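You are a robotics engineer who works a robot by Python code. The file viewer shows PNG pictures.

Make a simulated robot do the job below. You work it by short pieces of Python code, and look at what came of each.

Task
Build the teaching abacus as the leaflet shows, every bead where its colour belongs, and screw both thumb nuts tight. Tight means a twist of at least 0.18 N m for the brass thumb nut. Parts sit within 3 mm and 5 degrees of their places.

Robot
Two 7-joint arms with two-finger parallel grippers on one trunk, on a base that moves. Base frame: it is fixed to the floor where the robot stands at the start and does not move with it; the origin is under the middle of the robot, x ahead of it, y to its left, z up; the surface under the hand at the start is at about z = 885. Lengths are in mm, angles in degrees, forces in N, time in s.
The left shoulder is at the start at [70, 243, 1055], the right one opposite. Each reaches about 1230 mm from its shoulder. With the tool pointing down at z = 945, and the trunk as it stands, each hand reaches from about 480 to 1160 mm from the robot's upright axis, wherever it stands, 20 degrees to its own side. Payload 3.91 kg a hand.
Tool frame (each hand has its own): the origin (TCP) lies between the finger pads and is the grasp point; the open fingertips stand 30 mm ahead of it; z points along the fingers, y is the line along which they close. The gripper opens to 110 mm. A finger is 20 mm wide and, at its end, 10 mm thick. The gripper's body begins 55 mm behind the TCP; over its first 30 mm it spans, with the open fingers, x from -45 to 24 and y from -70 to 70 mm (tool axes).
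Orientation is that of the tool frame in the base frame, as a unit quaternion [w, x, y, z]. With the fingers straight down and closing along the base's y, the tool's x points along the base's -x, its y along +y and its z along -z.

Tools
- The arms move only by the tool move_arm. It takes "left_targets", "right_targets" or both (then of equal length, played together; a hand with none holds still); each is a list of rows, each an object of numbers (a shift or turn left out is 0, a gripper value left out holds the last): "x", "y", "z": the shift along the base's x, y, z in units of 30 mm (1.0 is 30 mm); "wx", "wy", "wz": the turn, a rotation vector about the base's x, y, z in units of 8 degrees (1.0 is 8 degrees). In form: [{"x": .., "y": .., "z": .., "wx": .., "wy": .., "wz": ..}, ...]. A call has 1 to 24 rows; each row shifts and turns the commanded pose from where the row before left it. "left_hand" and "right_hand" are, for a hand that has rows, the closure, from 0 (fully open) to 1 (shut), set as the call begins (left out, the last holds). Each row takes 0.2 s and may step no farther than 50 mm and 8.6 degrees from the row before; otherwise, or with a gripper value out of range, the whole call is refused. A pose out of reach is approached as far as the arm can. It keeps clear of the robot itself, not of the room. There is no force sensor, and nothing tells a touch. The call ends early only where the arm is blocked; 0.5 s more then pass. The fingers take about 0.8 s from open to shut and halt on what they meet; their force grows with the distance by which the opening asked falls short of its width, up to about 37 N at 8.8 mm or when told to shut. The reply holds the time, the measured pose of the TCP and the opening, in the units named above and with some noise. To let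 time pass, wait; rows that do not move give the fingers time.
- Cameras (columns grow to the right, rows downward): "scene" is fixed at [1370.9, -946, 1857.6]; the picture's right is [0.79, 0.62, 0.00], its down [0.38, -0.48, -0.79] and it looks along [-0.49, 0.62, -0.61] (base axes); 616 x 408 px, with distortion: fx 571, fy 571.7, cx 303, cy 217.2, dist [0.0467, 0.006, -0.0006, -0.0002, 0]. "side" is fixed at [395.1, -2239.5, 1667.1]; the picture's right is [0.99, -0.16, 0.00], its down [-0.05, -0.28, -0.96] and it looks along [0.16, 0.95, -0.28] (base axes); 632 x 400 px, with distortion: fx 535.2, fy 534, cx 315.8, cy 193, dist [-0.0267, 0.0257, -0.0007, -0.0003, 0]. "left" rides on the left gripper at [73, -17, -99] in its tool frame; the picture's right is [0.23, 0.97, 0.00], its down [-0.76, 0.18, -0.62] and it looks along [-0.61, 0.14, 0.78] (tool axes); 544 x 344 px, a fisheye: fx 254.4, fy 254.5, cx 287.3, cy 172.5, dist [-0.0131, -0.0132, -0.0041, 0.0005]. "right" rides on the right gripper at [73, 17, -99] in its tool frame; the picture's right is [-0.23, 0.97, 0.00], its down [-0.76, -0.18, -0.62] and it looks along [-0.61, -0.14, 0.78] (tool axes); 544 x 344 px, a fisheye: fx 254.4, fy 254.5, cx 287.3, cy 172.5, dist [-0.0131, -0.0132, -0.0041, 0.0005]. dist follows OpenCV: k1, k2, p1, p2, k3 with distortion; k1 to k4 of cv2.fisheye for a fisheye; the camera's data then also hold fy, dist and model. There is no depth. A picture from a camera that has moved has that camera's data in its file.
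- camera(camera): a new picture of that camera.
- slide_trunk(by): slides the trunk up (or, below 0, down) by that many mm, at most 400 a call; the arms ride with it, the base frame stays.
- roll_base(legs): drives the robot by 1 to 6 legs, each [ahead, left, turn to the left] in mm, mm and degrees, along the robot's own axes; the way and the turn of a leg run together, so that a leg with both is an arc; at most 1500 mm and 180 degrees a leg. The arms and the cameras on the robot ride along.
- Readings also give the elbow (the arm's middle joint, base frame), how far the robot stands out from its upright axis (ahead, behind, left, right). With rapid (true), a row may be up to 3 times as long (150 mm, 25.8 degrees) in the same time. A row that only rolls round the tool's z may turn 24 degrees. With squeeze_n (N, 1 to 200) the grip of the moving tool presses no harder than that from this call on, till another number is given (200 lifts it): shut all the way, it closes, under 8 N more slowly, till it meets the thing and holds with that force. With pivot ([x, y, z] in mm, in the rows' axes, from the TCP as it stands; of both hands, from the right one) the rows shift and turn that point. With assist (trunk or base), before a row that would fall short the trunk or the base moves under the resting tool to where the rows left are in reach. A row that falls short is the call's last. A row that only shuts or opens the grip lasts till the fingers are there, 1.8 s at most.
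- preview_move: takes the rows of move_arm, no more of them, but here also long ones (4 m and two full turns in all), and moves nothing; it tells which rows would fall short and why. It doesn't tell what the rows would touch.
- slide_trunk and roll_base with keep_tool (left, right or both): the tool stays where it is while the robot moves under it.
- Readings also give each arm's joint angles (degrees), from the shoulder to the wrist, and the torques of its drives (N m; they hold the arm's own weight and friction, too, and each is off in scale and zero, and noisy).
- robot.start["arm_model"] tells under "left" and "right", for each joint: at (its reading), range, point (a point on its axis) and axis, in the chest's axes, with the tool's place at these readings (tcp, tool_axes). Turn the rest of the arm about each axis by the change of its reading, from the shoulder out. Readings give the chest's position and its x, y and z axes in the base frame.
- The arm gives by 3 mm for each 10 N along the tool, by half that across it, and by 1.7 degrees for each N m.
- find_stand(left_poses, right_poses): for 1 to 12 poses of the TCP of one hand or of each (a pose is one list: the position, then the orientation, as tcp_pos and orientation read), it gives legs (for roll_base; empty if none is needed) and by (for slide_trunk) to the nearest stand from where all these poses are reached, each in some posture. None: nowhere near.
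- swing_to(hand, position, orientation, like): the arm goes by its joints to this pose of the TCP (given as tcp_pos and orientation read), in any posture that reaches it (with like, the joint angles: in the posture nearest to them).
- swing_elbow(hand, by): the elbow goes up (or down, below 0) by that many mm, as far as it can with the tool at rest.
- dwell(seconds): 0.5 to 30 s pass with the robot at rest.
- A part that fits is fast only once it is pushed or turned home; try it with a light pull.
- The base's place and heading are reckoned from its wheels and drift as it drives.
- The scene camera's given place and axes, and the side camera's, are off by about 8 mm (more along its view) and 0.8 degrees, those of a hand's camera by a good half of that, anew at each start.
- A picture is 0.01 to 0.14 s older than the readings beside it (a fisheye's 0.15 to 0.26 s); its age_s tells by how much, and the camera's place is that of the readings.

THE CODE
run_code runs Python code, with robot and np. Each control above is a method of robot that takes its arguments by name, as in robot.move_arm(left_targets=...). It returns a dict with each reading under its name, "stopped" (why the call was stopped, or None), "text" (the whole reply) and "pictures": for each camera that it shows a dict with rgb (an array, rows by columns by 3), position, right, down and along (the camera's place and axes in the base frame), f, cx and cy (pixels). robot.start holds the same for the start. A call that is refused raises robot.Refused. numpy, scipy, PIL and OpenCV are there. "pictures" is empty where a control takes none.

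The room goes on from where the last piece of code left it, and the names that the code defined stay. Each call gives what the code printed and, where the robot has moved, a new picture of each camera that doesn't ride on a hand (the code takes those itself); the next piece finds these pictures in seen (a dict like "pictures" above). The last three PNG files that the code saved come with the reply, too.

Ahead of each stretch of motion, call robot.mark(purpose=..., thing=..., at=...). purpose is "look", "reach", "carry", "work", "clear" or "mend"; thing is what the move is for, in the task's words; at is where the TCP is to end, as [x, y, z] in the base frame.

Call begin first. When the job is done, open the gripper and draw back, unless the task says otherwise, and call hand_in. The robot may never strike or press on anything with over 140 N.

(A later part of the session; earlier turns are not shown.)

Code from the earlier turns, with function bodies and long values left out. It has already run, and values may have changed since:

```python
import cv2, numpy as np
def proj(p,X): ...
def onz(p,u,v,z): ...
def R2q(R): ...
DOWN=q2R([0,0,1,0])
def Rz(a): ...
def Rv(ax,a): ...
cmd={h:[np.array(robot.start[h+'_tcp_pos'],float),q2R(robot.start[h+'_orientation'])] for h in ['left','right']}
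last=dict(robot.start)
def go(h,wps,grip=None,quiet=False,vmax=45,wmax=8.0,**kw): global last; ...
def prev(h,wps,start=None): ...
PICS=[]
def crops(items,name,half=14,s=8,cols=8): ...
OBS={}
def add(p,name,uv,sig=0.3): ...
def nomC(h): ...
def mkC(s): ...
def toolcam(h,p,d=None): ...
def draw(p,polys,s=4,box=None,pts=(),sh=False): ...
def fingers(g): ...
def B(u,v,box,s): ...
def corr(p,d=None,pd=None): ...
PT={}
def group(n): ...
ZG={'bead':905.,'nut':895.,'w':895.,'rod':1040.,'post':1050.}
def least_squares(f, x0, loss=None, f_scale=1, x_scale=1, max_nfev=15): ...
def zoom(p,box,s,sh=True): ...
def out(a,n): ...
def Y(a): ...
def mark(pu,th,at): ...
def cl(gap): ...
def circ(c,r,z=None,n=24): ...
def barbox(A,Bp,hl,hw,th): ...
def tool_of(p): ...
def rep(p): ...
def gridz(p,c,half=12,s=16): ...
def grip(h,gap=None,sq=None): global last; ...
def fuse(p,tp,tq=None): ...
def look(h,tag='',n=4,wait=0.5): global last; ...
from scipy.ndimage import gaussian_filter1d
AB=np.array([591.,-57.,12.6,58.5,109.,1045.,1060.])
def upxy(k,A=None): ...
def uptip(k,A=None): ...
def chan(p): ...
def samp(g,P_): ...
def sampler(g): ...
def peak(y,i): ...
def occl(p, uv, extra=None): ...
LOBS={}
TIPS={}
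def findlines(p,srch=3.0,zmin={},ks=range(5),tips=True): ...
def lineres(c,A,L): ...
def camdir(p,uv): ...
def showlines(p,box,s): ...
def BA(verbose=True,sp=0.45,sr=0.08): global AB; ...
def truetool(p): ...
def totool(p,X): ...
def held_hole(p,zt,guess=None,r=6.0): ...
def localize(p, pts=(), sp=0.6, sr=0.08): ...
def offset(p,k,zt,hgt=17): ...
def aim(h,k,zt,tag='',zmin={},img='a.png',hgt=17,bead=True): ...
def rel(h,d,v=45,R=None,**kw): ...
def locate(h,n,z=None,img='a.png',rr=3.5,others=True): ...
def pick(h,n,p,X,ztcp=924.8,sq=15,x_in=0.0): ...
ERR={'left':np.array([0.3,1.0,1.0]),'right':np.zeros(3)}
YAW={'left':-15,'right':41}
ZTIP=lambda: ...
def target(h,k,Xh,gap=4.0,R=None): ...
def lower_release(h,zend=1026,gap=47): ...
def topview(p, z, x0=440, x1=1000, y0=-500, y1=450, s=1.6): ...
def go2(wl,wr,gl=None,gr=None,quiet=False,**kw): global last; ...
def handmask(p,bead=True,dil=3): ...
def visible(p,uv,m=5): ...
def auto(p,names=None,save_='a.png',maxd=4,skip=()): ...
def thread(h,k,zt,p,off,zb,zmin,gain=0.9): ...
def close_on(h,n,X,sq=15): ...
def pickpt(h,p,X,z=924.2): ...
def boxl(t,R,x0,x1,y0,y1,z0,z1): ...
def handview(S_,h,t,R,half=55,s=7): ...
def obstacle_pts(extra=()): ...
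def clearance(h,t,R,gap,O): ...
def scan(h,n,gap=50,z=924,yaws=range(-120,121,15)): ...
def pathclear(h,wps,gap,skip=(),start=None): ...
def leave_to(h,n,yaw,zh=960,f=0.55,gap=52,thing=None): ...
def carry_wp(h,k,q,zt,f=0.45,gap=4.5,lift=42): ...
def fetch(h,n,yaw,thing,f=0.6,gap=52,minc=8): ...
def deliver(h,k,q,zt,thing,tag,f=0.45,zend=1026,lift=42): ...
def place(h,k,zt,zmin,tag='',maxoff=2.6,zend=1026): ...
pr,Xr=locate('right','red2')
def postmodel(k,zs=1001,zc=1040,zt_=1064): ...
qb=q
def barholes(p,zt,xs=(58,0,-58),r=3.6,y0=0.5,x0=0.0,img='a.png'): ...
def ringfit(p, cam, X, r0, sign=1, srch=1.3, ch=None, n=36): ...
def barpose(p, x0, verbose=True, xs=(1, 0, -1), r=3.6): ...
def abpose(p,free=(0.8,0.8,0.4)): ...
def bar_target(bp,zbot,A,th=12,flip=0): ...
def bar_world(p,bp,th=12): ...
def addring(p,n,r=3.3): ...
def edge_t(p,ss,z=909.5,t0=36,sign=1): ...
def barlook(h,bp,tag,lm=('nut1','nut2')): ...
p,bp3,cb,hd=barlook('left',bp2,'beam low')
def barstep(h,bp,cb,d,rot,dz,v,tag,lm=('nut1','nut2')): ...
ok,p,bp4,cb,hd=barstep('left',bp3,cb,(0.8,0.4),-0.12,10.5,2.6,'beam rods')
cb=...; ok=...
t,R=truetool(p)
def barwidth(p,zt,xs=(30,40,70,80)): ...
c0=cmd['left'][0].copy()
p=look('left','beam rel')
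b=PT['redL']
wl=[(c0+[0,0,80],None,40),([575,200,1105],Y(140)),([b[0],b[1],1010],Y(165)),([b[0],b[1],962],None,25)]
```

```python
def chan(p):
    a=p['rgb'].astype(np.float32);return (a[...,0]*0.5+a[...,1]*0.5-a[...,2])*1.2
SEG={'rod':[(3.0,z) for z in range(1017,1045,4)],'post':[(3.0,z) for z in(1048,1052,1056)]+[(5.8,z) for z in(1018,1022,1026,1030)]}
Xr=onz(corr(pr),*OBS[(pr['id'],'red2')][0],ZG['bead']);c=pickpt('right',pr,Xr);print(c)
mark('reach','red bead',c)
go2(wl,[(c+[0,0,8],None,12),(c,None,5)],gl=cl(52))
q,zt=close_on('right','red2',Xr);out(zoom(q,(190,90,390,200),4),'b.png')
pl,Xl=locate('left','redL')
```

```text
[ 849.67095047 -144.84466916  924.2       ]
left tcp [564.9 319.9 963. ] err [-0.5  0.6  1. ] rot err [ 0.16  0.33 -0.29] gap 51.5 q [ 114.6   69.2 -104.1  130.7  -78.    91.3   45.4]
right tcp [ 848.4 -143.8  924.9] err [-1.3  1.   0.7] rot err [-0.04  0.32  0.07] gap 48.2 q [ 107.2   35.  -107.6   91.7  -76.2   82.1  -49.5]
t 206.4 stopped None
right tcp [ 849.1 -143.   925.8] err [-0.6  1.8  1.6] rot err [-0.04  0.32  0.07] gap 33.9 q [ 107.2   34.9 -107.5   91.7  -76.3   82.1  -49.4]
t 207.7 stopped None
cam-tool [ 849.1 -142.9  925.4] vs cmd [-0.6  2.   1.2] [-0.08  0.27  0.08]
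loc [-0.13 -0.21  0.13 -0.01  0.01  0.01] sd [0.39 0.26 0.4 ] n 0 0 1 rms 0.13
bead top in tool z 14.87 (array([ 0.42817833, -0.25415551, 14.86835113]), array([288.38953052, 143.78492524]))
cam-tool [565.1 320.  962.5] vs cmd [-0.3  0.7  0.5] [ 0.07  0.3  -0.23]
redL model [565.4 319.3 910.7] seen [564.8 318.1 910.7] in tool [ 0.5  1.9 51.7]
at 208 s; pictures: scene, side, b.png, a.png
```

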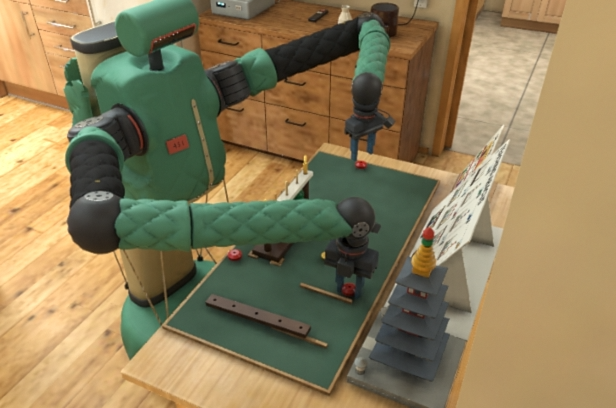

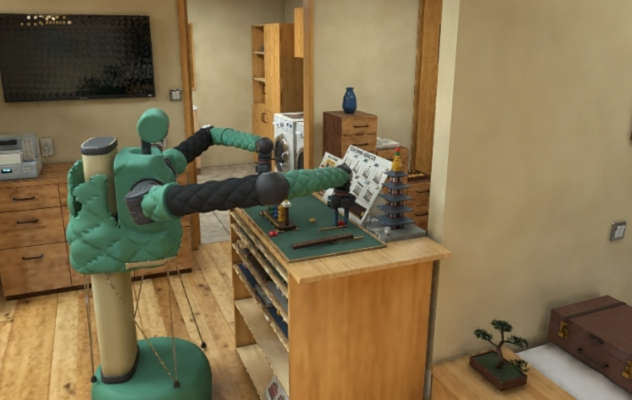

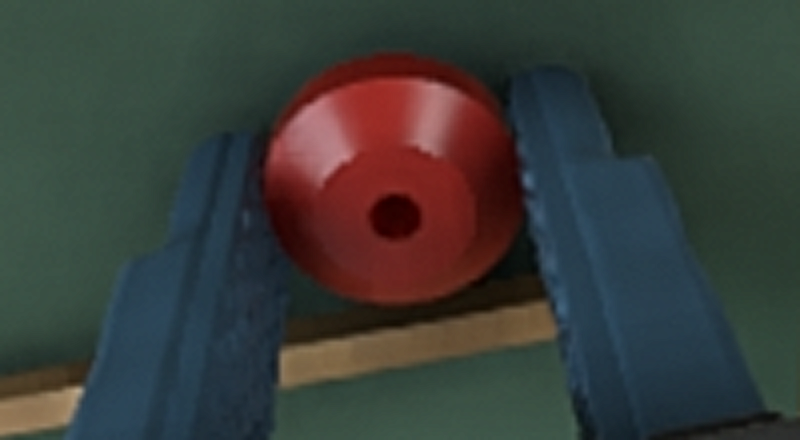

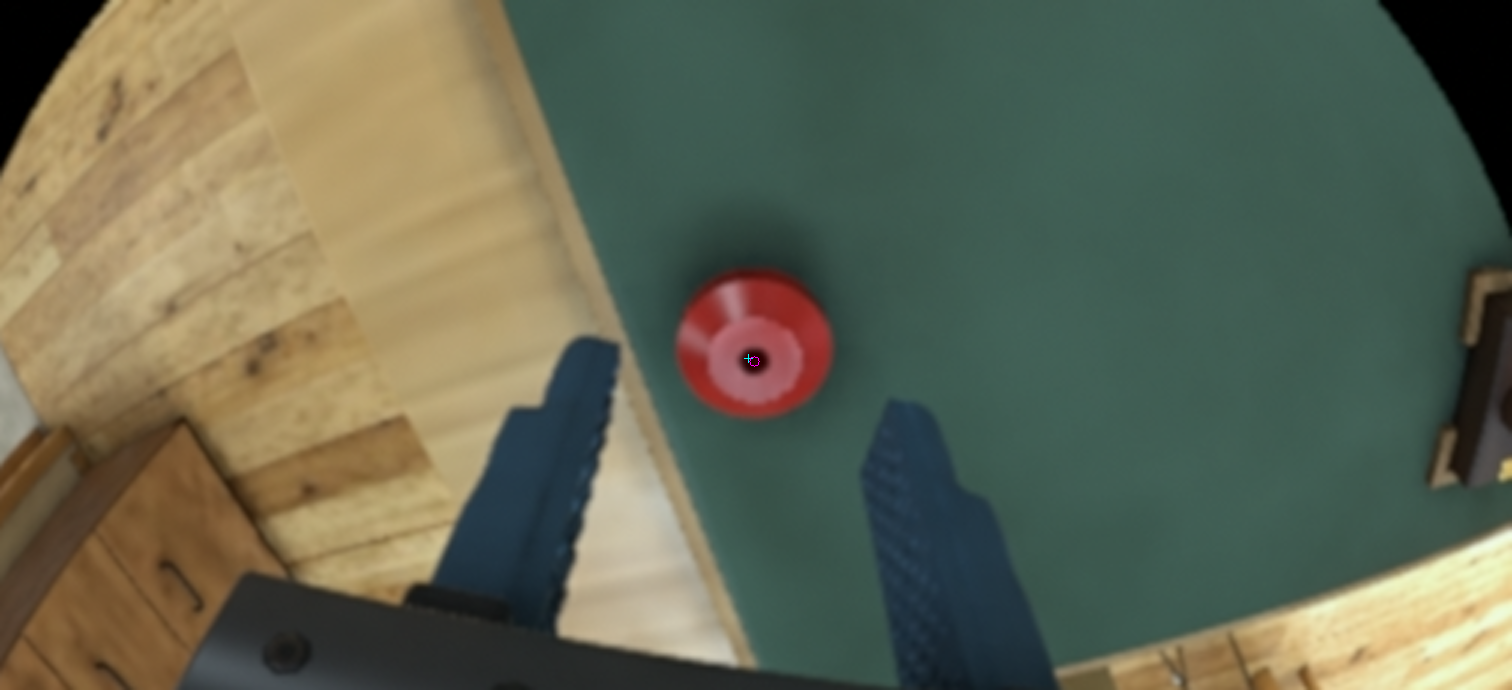

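```python
YAW['right']=26;ZMIN={}
wp,T=carry_wp('right',2,q,zt,0.45,gap=4.0);print(pathclear('right',wp[:3],36));mark('carry','red bead',[T[0],T[1],1045]);go('right',wp)
p,off,zb=aim('right',2,zt,'R1 low',ZMIN)
```

```text
(13.9, 'fing', array([ 850., -145.,  924.]))
right tcp [ 590.4  -56.5 1086.2] err [-1.   1.5 -0.7] rot err [-0.2  -0.16  0.35] gap 33.9 q [ 112.5   38.   -88.2  119.9  -67.4   94.6 -123.3]
t 212.1 stopped None
cam-tool [ 589.8  -56.6 1087. ] vs cmd [-1.6  1.4  0.1] [-0.22 -0.19  0.28]
loc [-0.37  0.25  0.28  0.02  0.01 -0.02] sd [0.2  0.24 0.24] n 28 4 0 rms 0.29
loc [-0.37  0.25  0.27  0.02  0.01 -0.02] sd [0.2  0.24 0.24] n 28 4 0 rms 0.29
hole in tool [ 0.42 -0.27 14.87] need shift [ 1.38 -1.42] bead bottom z 1055.4 true-cmd [-1.98  1.62  0.41]
at 213 s; pictures: scene, side, a.png
```

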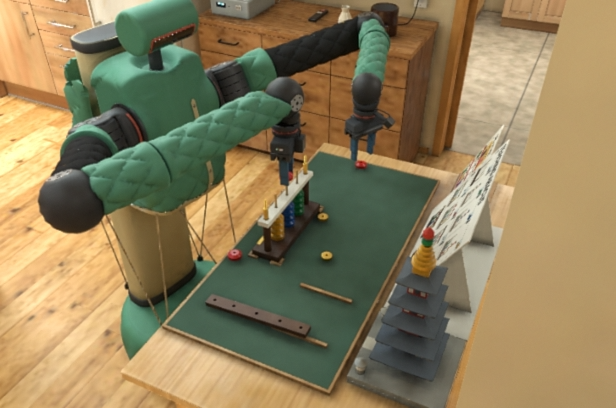

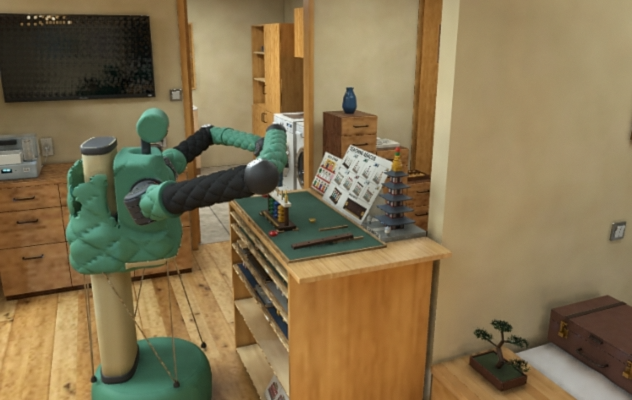

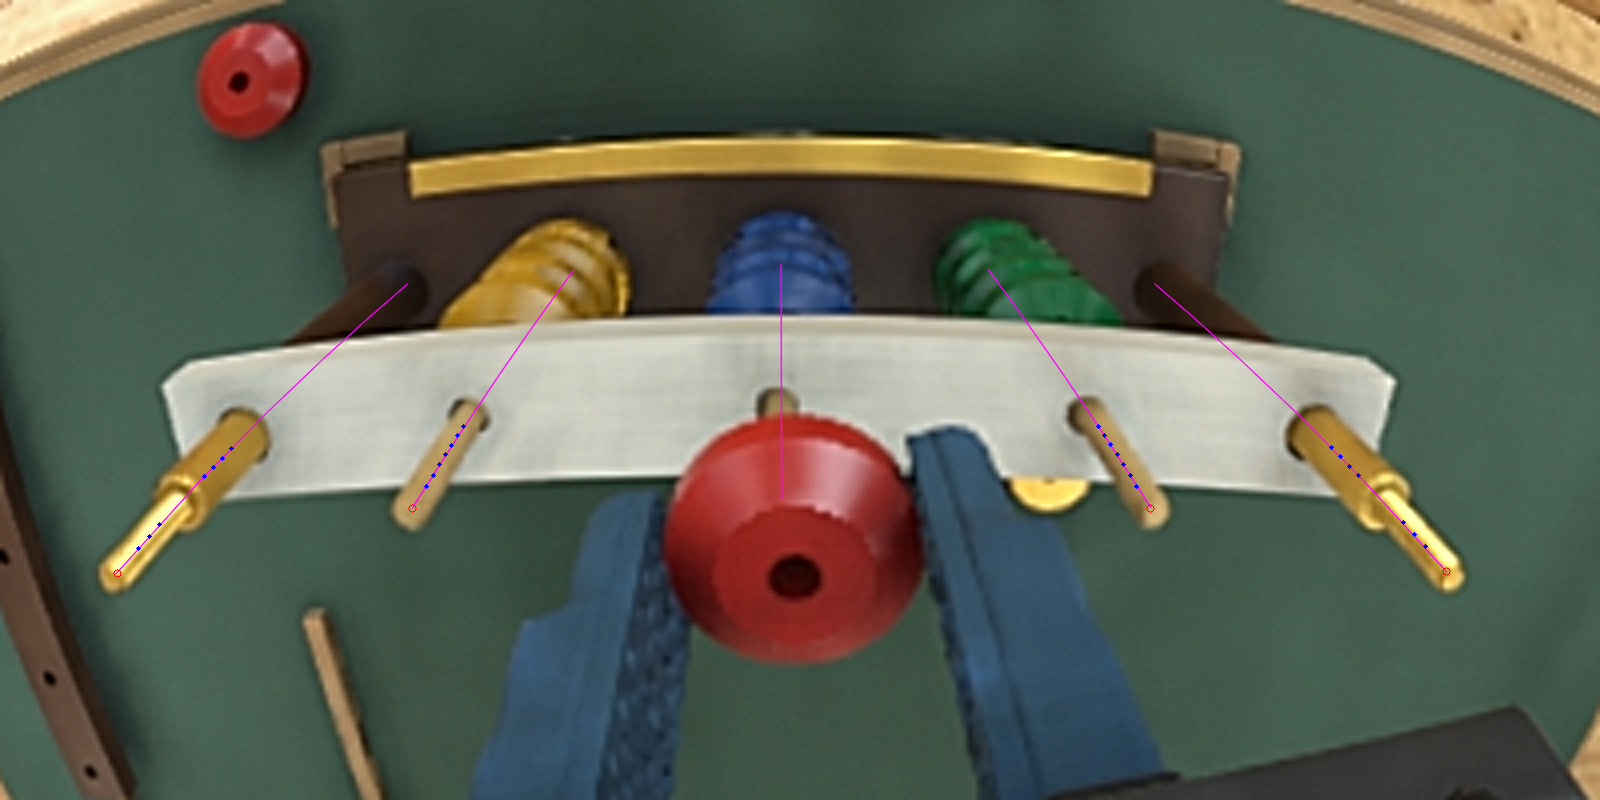

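```python
ok,q,off=thread('right',2,zt,p,off,zb,ZMIN)
if ok:
    lower_release('right',1045);pp=look('right','R1 rel');out(zoom(pp,(60,10,520,200),3),'c.png')
```

```text
cam-tool [ 590.8  -57.8 1074.8] vs cmd [-1.9  1.4  0.8] [-0.11 -0.22  0.23]
loc [-0.12 -0.31 -0.02 -0.02 -0.01  0.  ] sd [0.18 0.23 0.22] n 28 4 0 rms 0.31
loc [-0.12 -0.31 -0.02 -0.02 -0.01 -0.  ] sd [0.18 0.23 0.22] n 28 4 0 rms 0.31
hole in tool [ 0.44 -0.26 14.87] need shift [0.18 0.35] bead bottom z 1042.9 true-cmd [-2.03  1.1   0.81]
lag 0.41 moved in fingers 0.02 OK
right tcp [ 589.1  -58.5 1045.5] err [-3.6  0.8  0.5] rot err [-0.06 -0.25  0.24] gap 47.0 q [ 110.2   38.7  -90.1  121.8  -70.5   92.2 -122.8]
t 215.7 stopped None
cam-tool [ 589.3  -57.7 1045.6] vs cmd [-3.4  1.5  0.6] [-0.1  -0.1   0.23]
at 216 s; pictures: scene, side, b.png, c.png
```

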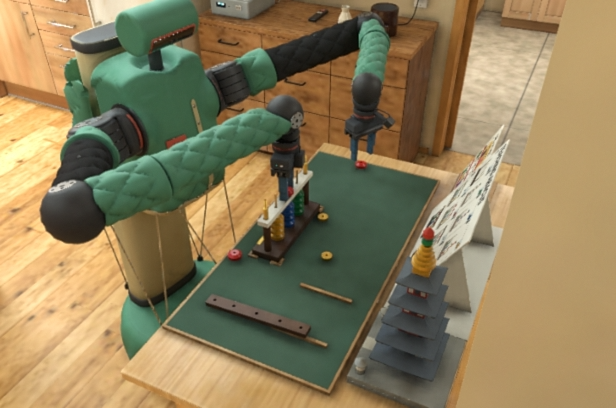

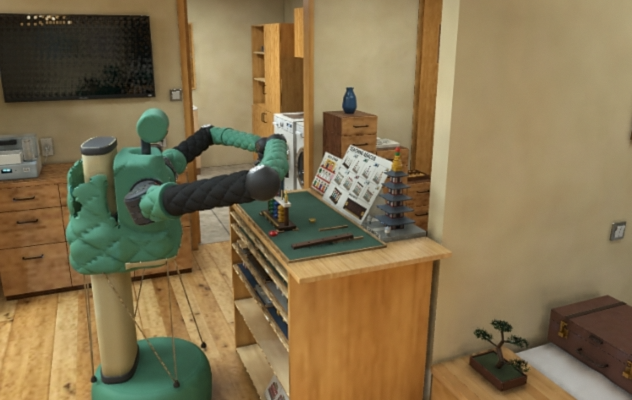

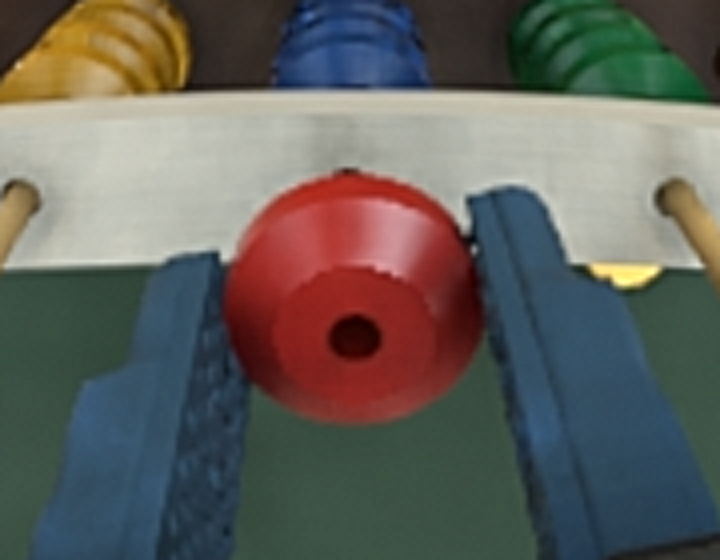

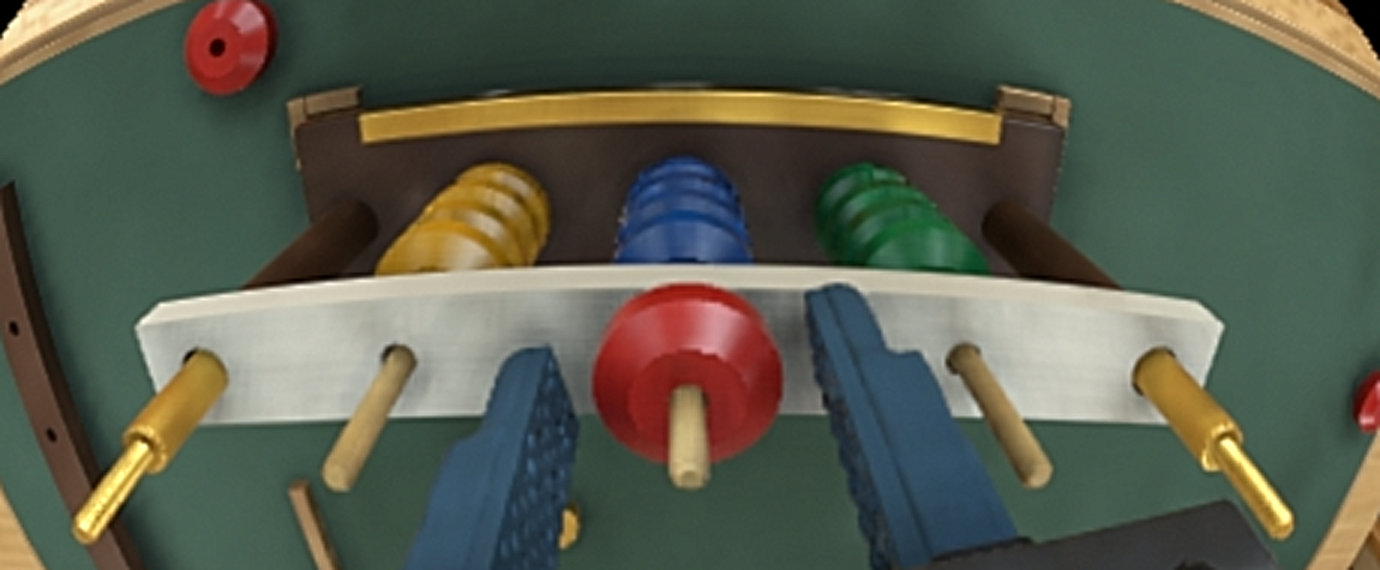

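```python
_op=obstacle_pts;BARS=[(999,1011)]
def obstacle_pts(extra=()):
    L=list(_op(extra));h=np.radians(AB[2]);u=np.array([-np.sin(h),np.cos(h)]);f=np.array([np.cos(h),np.sin(h)])
    for z0,z1 in BARS:
        for z in(z0,z1):
            for s in np.arange(-124,125,4.):
                for t in(-14.5,14.5): L.append([*(AB[:2]+u*s+f*t),z,0.3])
            for t in np.arange(-14,15,4.):
                for s in(-125,125): L.append([*(AB[:2]+u*s+f*t),z,0.3])
    for k in(1,2,3):
        for z in(1017,1023): L.append([*upxy(k),z,18])
    return np.array(L)
scan('right','red3',50,924,range(-15,91,10));scan('left','nut1',42,924,range(170,220,5))
b=PT['red3'];O=obstacle_pts(('red3',));print(clearance('right',np.array([b[0],b[1],924]),Y(45),50,O))
wp=leave_to('right','red3',45,f=0.92);prev('right',wp+[([b[0],b[1],924],None)])
```

```text
red3 right: -15:2fi -5:7fi 5:13fi 15:13bo 25:16bo 35:17bo 45:17bo 55:15bo 65:13bo 75:17bo 85:16fi 
nut1 left: 170:0bo 175:0bo 180:1bo 185:2bo 190:2bo 195:2bo 200:2bo 205:1bo 210:1bo 215:0fi 
{'body': np.float64(16.91145938015627), 'cam': np.float64(95.45325110385961), 'fing': np.float64(32.228263498030984), 'flange': np.float64(30.305971297030737), 'ball': np.float64(44.0038981073578)}
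every row is in reach
at 216 s; pictures: scene, side
```

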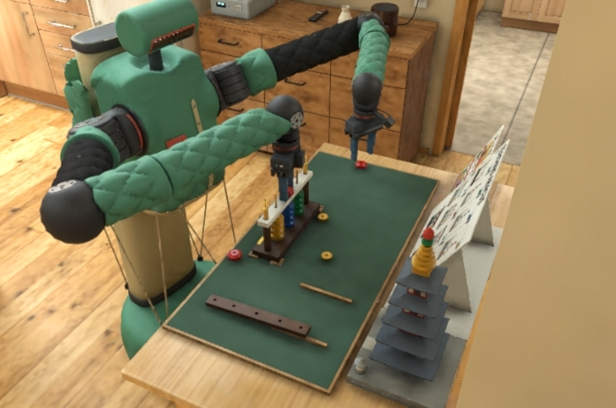

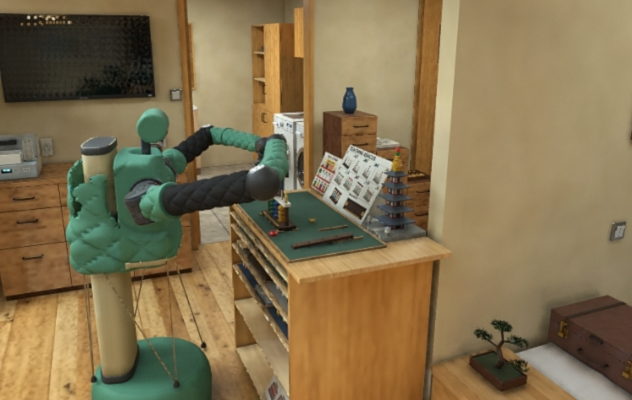

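```python
YAW['right']=41;ERR['right']=np.array([-1.6,1.0,0.5])
q,zt=fetch('right','red3',41,'red bead',f=0.94,gap=50)
res=deliver('right',3,q,zt,'red bead','R2',f=0.1,zend=1045,lift=135)
```

```text
clear (17.3, 'body', array([ 556., -222.,  955.]))
right tcp [ 553.3 -221.1  959.3] err [-2.6  0.5 -0.7] rot err [-0.11 -0.04  0.11] gap 50.0 q [ 103.1   59.5  -91.5  132.9  -78.9   92.5 -147.5]
t 218.9 stopped None
cam-tool [ 553.7 -221.   959.4] vs cmd [-2.2  0.7 -0.6] [-0.02 -0.09  0.14]
red3 model [ 555.9 -221.6  910.6] seen [ 555.9 -221.3  910.6] in tool [-1.4 -1.7 48.8]
right tcp [ 555.4 -222.6  924.8] err [-2.4 -0.8  0.6] rot err [-0.08  0.21  0.11] gap 33.7 q [ 100.    59.6  -92.7  133.2  -82.5   90.9 -147.6]
t 221.4 stopped None
cam-tool [ 555.7 -222.1  924.2] vs cmd [-2.1 -0.4  0. ] [-0.04  0.22  0.13]
loc [ 0.28 -0.24  0.54 -0.04 -0.05 -0.  ] sd [0.4  0.37 0.38] n 0 0 1 rms 0.45
bead top in tool z 14.18 (array([-0.46773953, -0.15707819, 14.18298983]), array([288.97651265, 145.8775034 ]))
clear (15.9, 'body', array([ 558., -222.,  924.]))
right tcp [ 602.6 -116.9 1087.3] err [-2.4 -1.   0.6] rot err [-0.11 -0.04  0.11] gap 33.7 q [ 110.8   44.2  -86.8  120.3  -68.5   97.4 -143.3]
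t 224.6 stopped None
cam-tool [ 602.9 -116.7 1087.8] vs cmd [-2.1 -0.8  1.1] [-0.07 -0.07  0.14]
loc [-0.25 -0.07  0.07 -0.    0.01  0.02] sd [0.25 0.23 0.34] n 17 2 0 rms 0.22
loc [-0.26 -0.07  0.07 -0.01  0.01  0.02] sd [0.25 0.23 0.34] n 17 2 0 rms 0.22
hole in tool [-0.41 -0.18 14.18] need shift [0.79 1.97] bead bottom z 1056.6 true-cmd [-2.39 -0.89  1.15]
cam-tool [ 603.5 -114.4 1074.1] vs cmd [-2.2 -0.3  1.6] [-0.07 -0.05  0.08]
loc [-0.23 -0.18 -0.   -0.02  0.    0.01] sd [0.25 0.21 0.4 ] n 16 1 0 rms 0.35
loc [-0.23 -0.17 -0.   -0.02  0.01  0.01] sd [0.25 0.21 0.4 ] n 16 1 0 rms 0.33
hole in tool [-0.41 -0.16 14.18] need shift [ 0.16 -0.23] bead bottom z 1042.9 true-cmd [-2.46 -0.47  1.54]
lag 0.39 moved in fingers 0.02 OK
right tcp [ 603.6 -113.7 1044.7] err [-2.1  0.4 -0.3] rot err [-0.15  0.07  0.22] gap 47.0 q [ 108.5   44.4  -88.7  121.9  -71.6   94.9 -142.7]
t 228.8 stopped None
cam-tool [ 603.6 -113.4 1044.5] vs cmd [-2.1  0.7 -0.5] [-0.07  0.07  0.22]
at 229 s; pictures: scene, side, a.png, b.png, c.png
```

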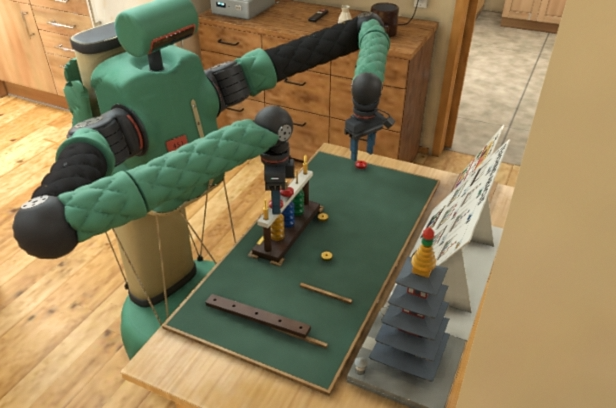

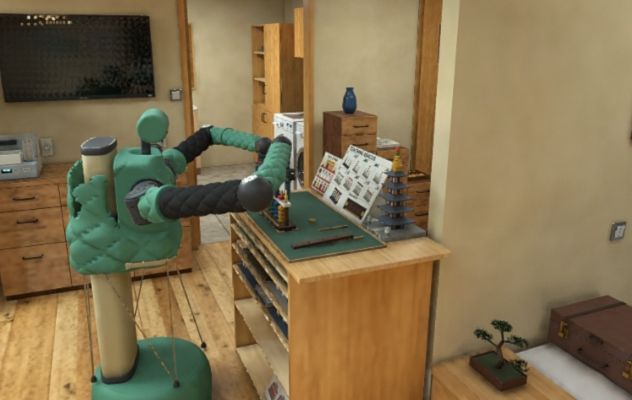

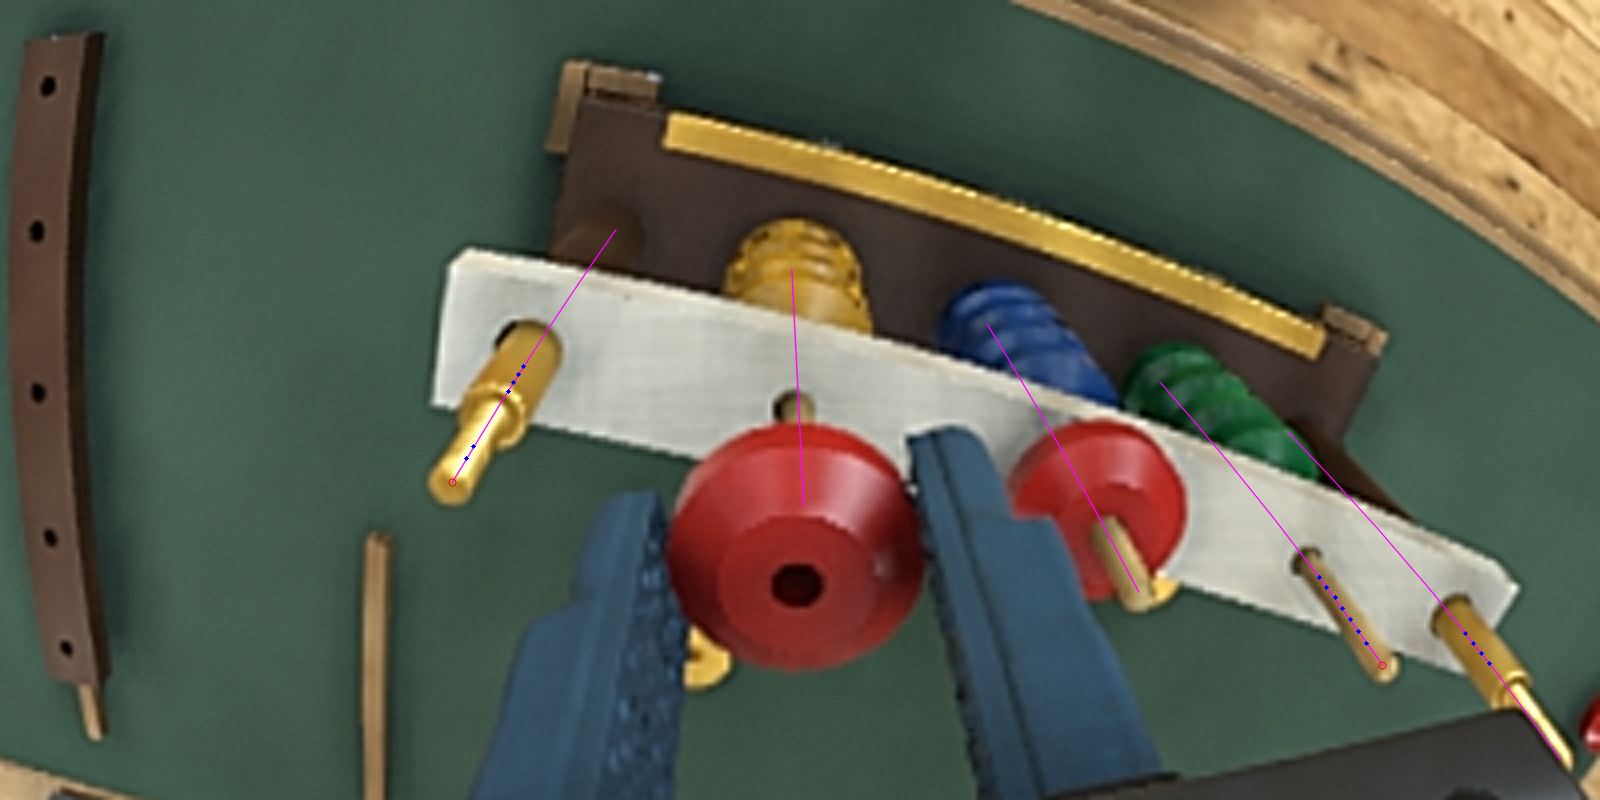

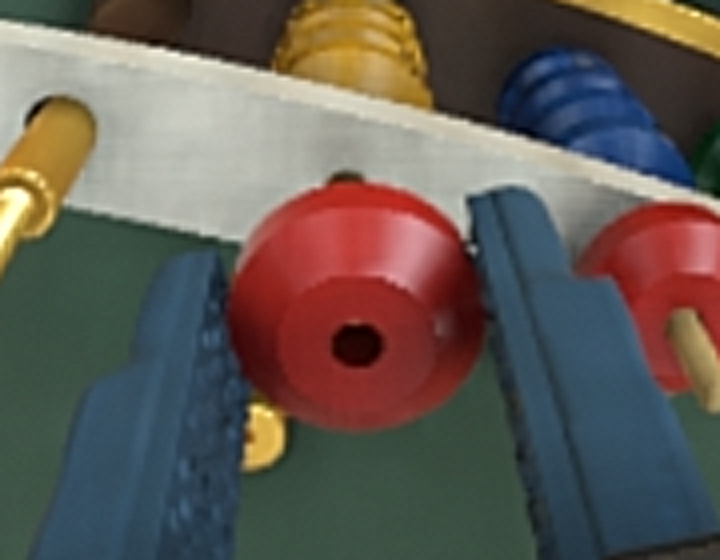

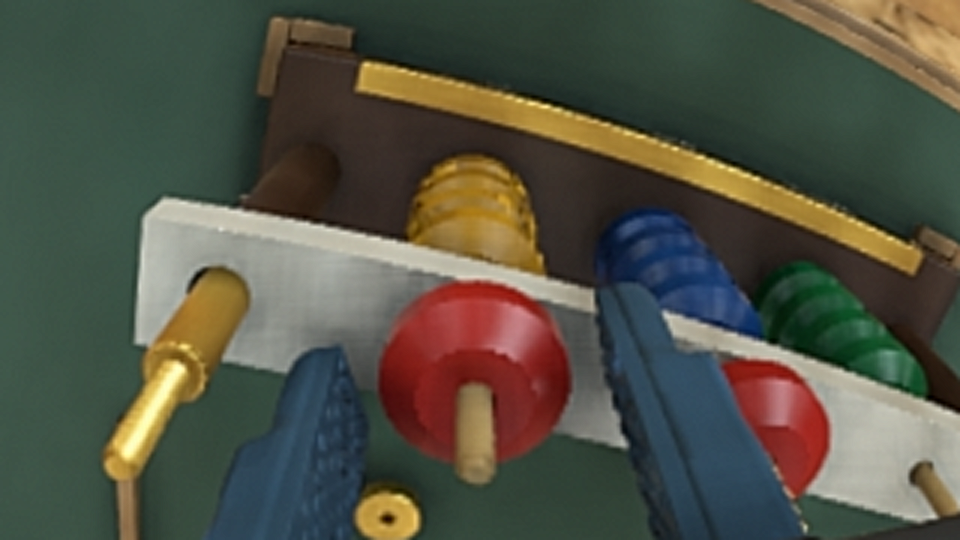

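```python
b2=PT['b2'];dv=PT['b4']-PT['b0'];yr=np.degrees(np.arctan2(dv[1],dv[0]));pr_=np.degrees(np.arcsin(dv[2]/np.linalg.norm(dv)));print(b2,yr,pr_,[PT['b%d'%i].round(1) for i in range(5)])
Rrail=Rz(yr)*Rv([0,1,0],-pr_)*DOWN;print(Rrail.apply([-1,0,0]),dv/np.linalg.norm(dv))
c0=cmd['right'][0].copy();hov=b2+Rrail.apply([0,0,-62])
wr=[(np.array([c0[0],c0[1],1112]),None,35),(np.array([680,-250,1105]),Y(22)),(hov+[0,0,40],Rrail),(hov,None,20)]
print(pathclear('right',wr[1:],48,(),(wr[0][0],cmd['right'][1])));prev('right',wr+[(b2+Rrail.apply([0,0,-17]),None)])
Xl=onz(corr(pl),*OBS[(pl['id'],'redL')][0],ZG['bead']);c=pickpt('left',pl,Xl);mark('reach','red bead',c)
go2([(c+[0,0,8],None,12),(c,None,5)],wr,gr=cl(48))
q,zt=close_on('left','redL',Xl);out(zoom(q,(190,90,390,200),4),'b.png')
pr,Xr=locate('right','b2',rr=3.9)
```

```text
[ 735.93486682 -336.96042228  910.40807832] 13.675265300251143 2.794474621752299 [array([ 631.3, -362.3,  905.4]), array([ 679.9, -350.6,  907.6]), array([ 735.9, -337. ,  910.4]), array([ 792.3, -323. ,  913.4]), array([ 841. , -311.3,  915.9])]
[0.97049583 0.23613757 0.04875345] [0.97049583 0.23613757 0.04875345]
(14.5, 'fing', array([ 643., -182., 1108.]))
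every row is in reach
left tcp [566.1 318.5 925.4] err [0.6 0.7 1.2] rot err [ 0.14  0.21 -0.29] gap 51.5 q [ 113.    69.3 -107.6  131.4  -81.7   87.6   45.6]
right tcp [ 731.4 -339.3  972.7] err [-1.6 -1.6  0.4] rot err [ 0.12  0.04 -0.  ] gap 47.9 q [ 103.3   60.4  -94.3  109.7  -83.3   92.  -144.4]
t 232.7 stopped None
left tcp [564.  319.6 925.7] err [-1.5  1.8  1.5] rot err [ 0.01  0.11 -0.17] gap 33.9 q [ 113.    69.4 -107.6  131.5  -81.8   87.6   45.6]
t 234.0 stopped None
cam-tool [564.2 319.1 924.6] vs cmd [-1.4  1.3  0.4] [ 0.02  0.05 -0.17]
loc [0. 0. 0. 0. 0. 0.] sd [0.5 0.5 0.5] n 0 0 0 rms None
bead top in tool z 13.93 (array([-0.2014652 ,  0.35678072, 13.93042563]), array([288.48763908, 152.00141318]))
cam-tool [ 730.7 -337.8  972.8] vs cmd [-2.3 -0.1  0.5] [0.07 0.01 0.02]
b2 model [ 735.9 -337.   910.4] seen [ 735.9 -336.7  910.4] in tool [-2.2 -0.2 62.6]
at 235 s; pictures: scene, side, b.png, a.png
```

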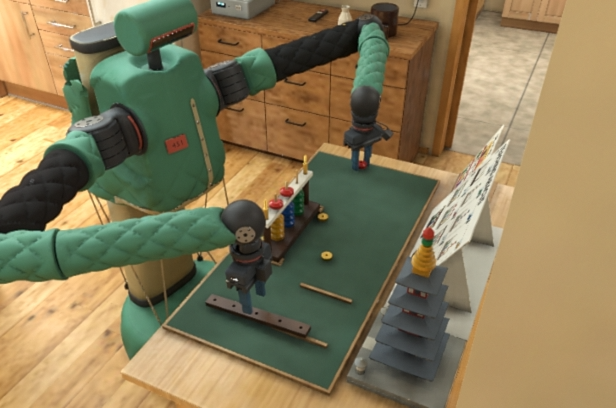

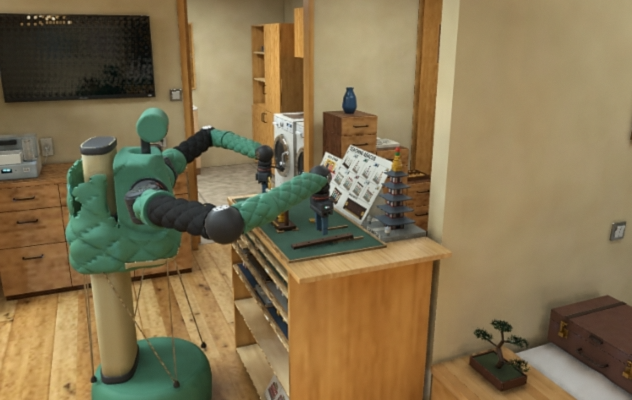

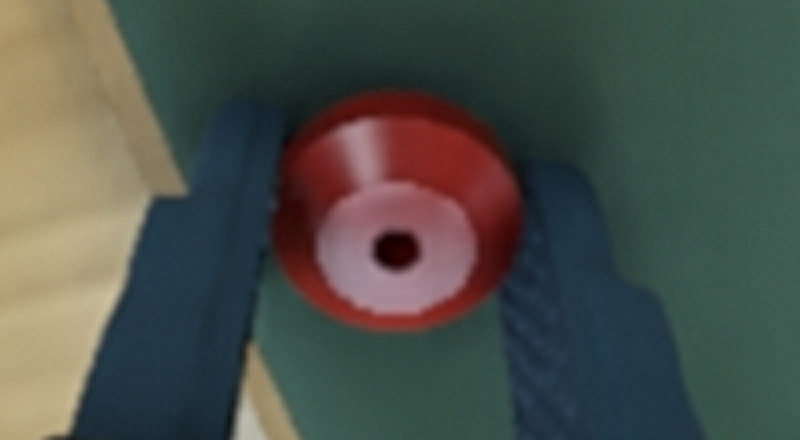

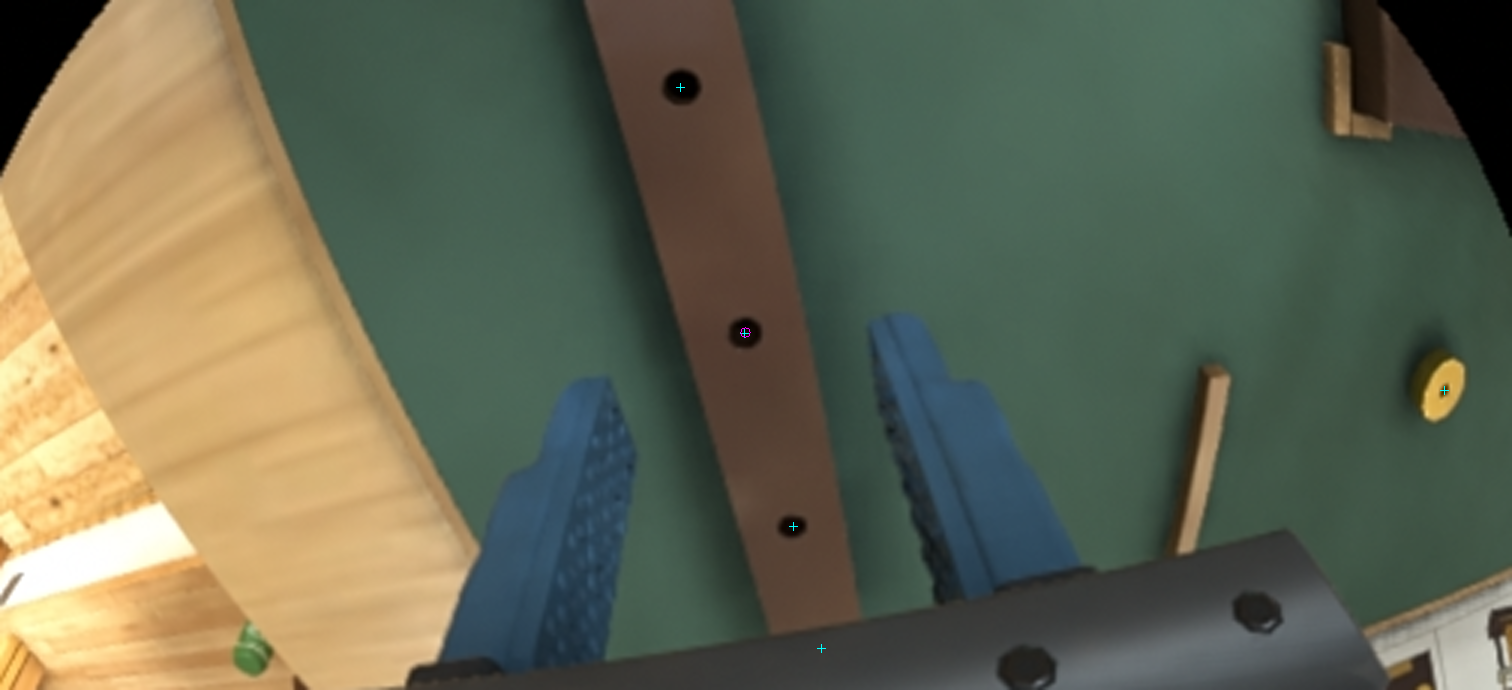

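```python
YAW['left']=165;ERR['left']=np.array([-0.6,1.6,1.0])
wp,T=carry_wp('left',1,q,zt,0.4,gap=4.0);print(pathclear('left',wp[:3],36));mark('carry','red bead',[T[0],T[1],1045]);go('left',wp)
p,off,zb=aim('left',1,zt,'R3 low',ZMIN)
```

```text
(21.3, 'fing', array([ 576.,   66., 1115.]))
left tcp [ 578.1   -1.5 1084. ] err [-0.3  1.7 -1.4] rot err [ 0.03  0.23 -0.06] gap 34.2 q [121.1  31.6 -97.3 118.6 -62.8  85.8  69.2]
t 238.2 stopped None
cam-tool [ 576.7   -1.1 1084.7] vs cmd [-1.7  2.1 -0.7] [ 0.04  0.19 -0.15]
loc [ 1.41 -0.37  0.09 -0.02 -0.06  0.06] sd [0.32 0.52 0.47] n 4 1 0 rms 0.34
loc [ 1.45 -0.32  0.03 -0.02 -0.06  0.06] sd [0.32 0.52 0.47] n 4 1 0 rms 0.3
hole in tool [-0.26  0.44 13.93] need shift [-0.31  0.02] bead bottom z 1053.7 true-cmd [-0.16  1.64 -0.77]
at 239 s; pictures: scene, side, a.png
```

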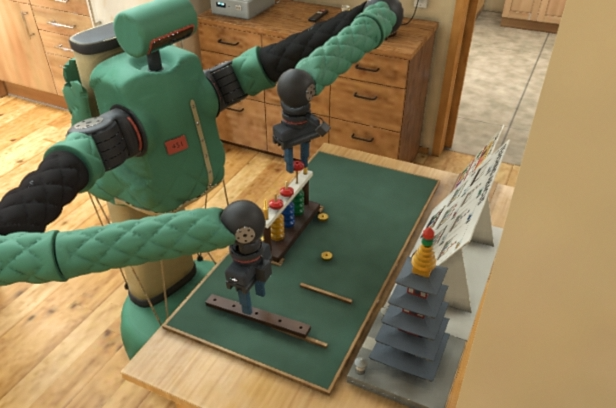

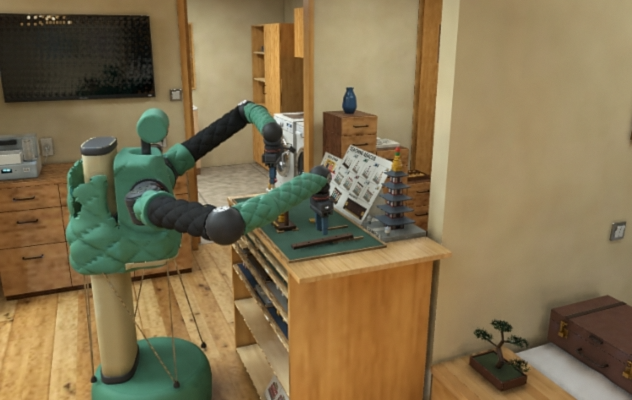

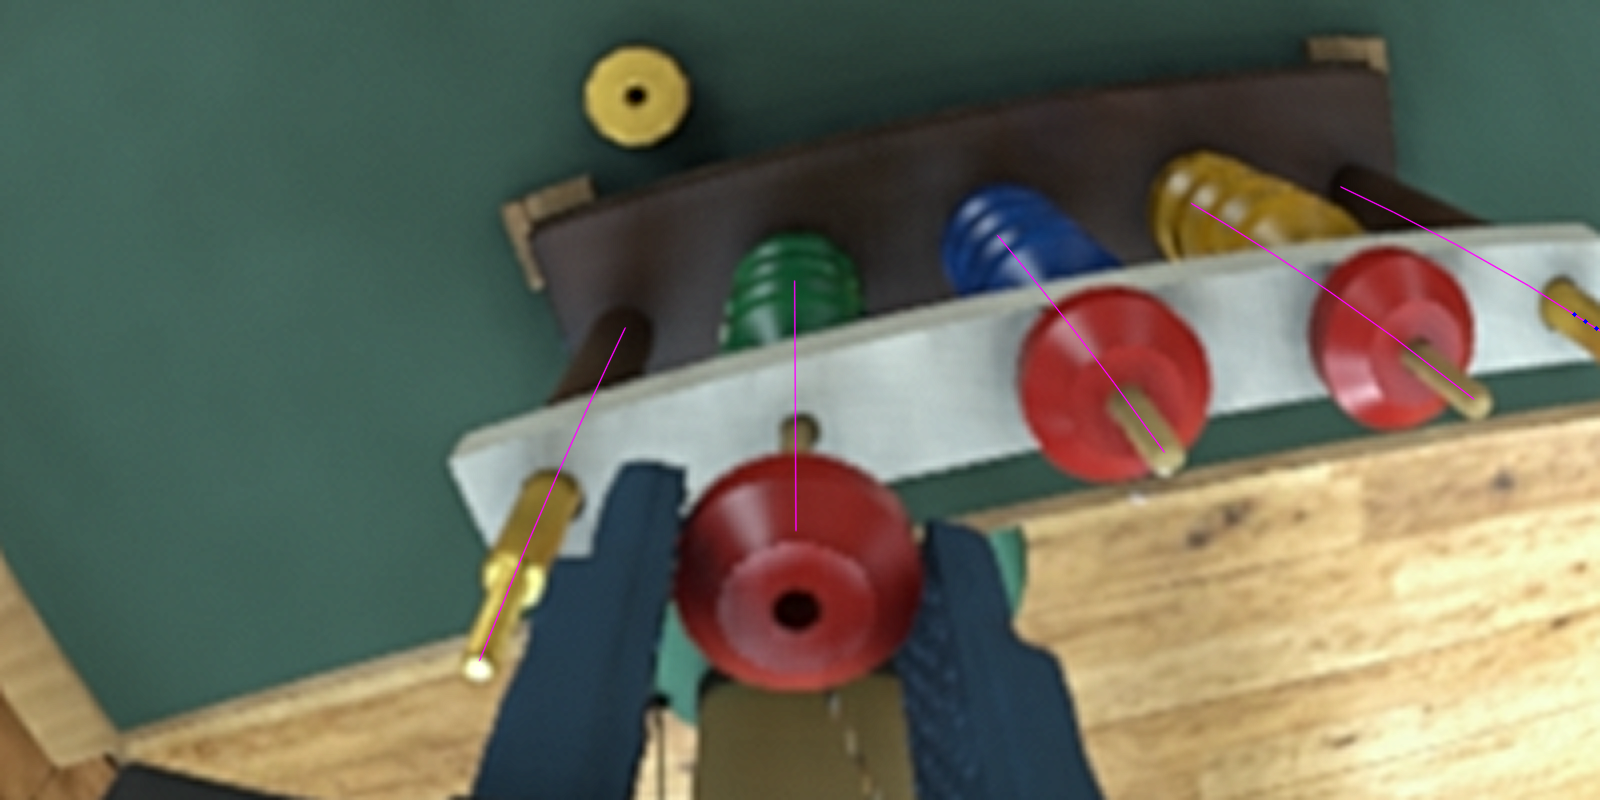

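```python
def chanYB(p): a=p['rgb'].astype(np.float32);return (a[...,0]*0.5+a[...,1]*0.5-a[...,2])*1.2
def chanG(p): return p['rgb'].astype(np.float32)[...,1]
def findall(p,srch=3,red=(2,3),posts=True):
    global chan,SEG
    L=[];T=[]
    chan=chanG;SEG={'rod':[(3.0,z) for z in(1033,1036,1039,1042)],'post':[]};findlines(p,srch,ks=red,tips=False);L+=LOBS[p['id']]
    chan=chanYB;SEG={'rod':[(3.0,z) for z in range(1011,1045,3)],'post':[(3.0,z) for z in(1048,1052,1056)]+[(5.8,z) for z in(1015,1018,1021,1024,1027,1030)]}
    findlines(p,srch,ks=[k for k in range(5) if k not in red]);L+=LOBS[p['id']];T+=TIPS[p['id']];LOBS[p['id']]=L;TIPS[p['id']]=T
handmask(p,True,0);addring(p,'nut1')
for s_ in(3,2): findall(p,s_);localize(p)
off,zb=offset(p,1,zt);out(showlines(p,(180,40,544,200),4),'a.png')
c=corr(p);out(draw(c,[circ([*upxy(1),0],3,1011),circ([*upxy(1),0],3,1016),circ([*upxy(0),0],5.8,1011),circ([*upxy(0),0],3,1065),circ([*upxy(2),0],3,1049.5)],7,(195,85,400,180),sh=True),'b.png')
```

```text
loc [ 1.87 -0.24  0.43  0.06 -0.04  0.01] sd [0.24 0.24 0.38] n 14 1 1 rms 0.67
loc [ 1.82 -0.34  0.38  0.06 -0.05  0.01] sd [0.24 0.24 0.38] n 13 1 1 rms 0.51
hole in tool [-0.26  0.44 13.93] need shift [-0.64 -0.2 ] bead bottom z 1054.1 true-cmd [ 0.18  1.82 -0.4 ]
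at 239 s; pictures: a.png, b.png
```

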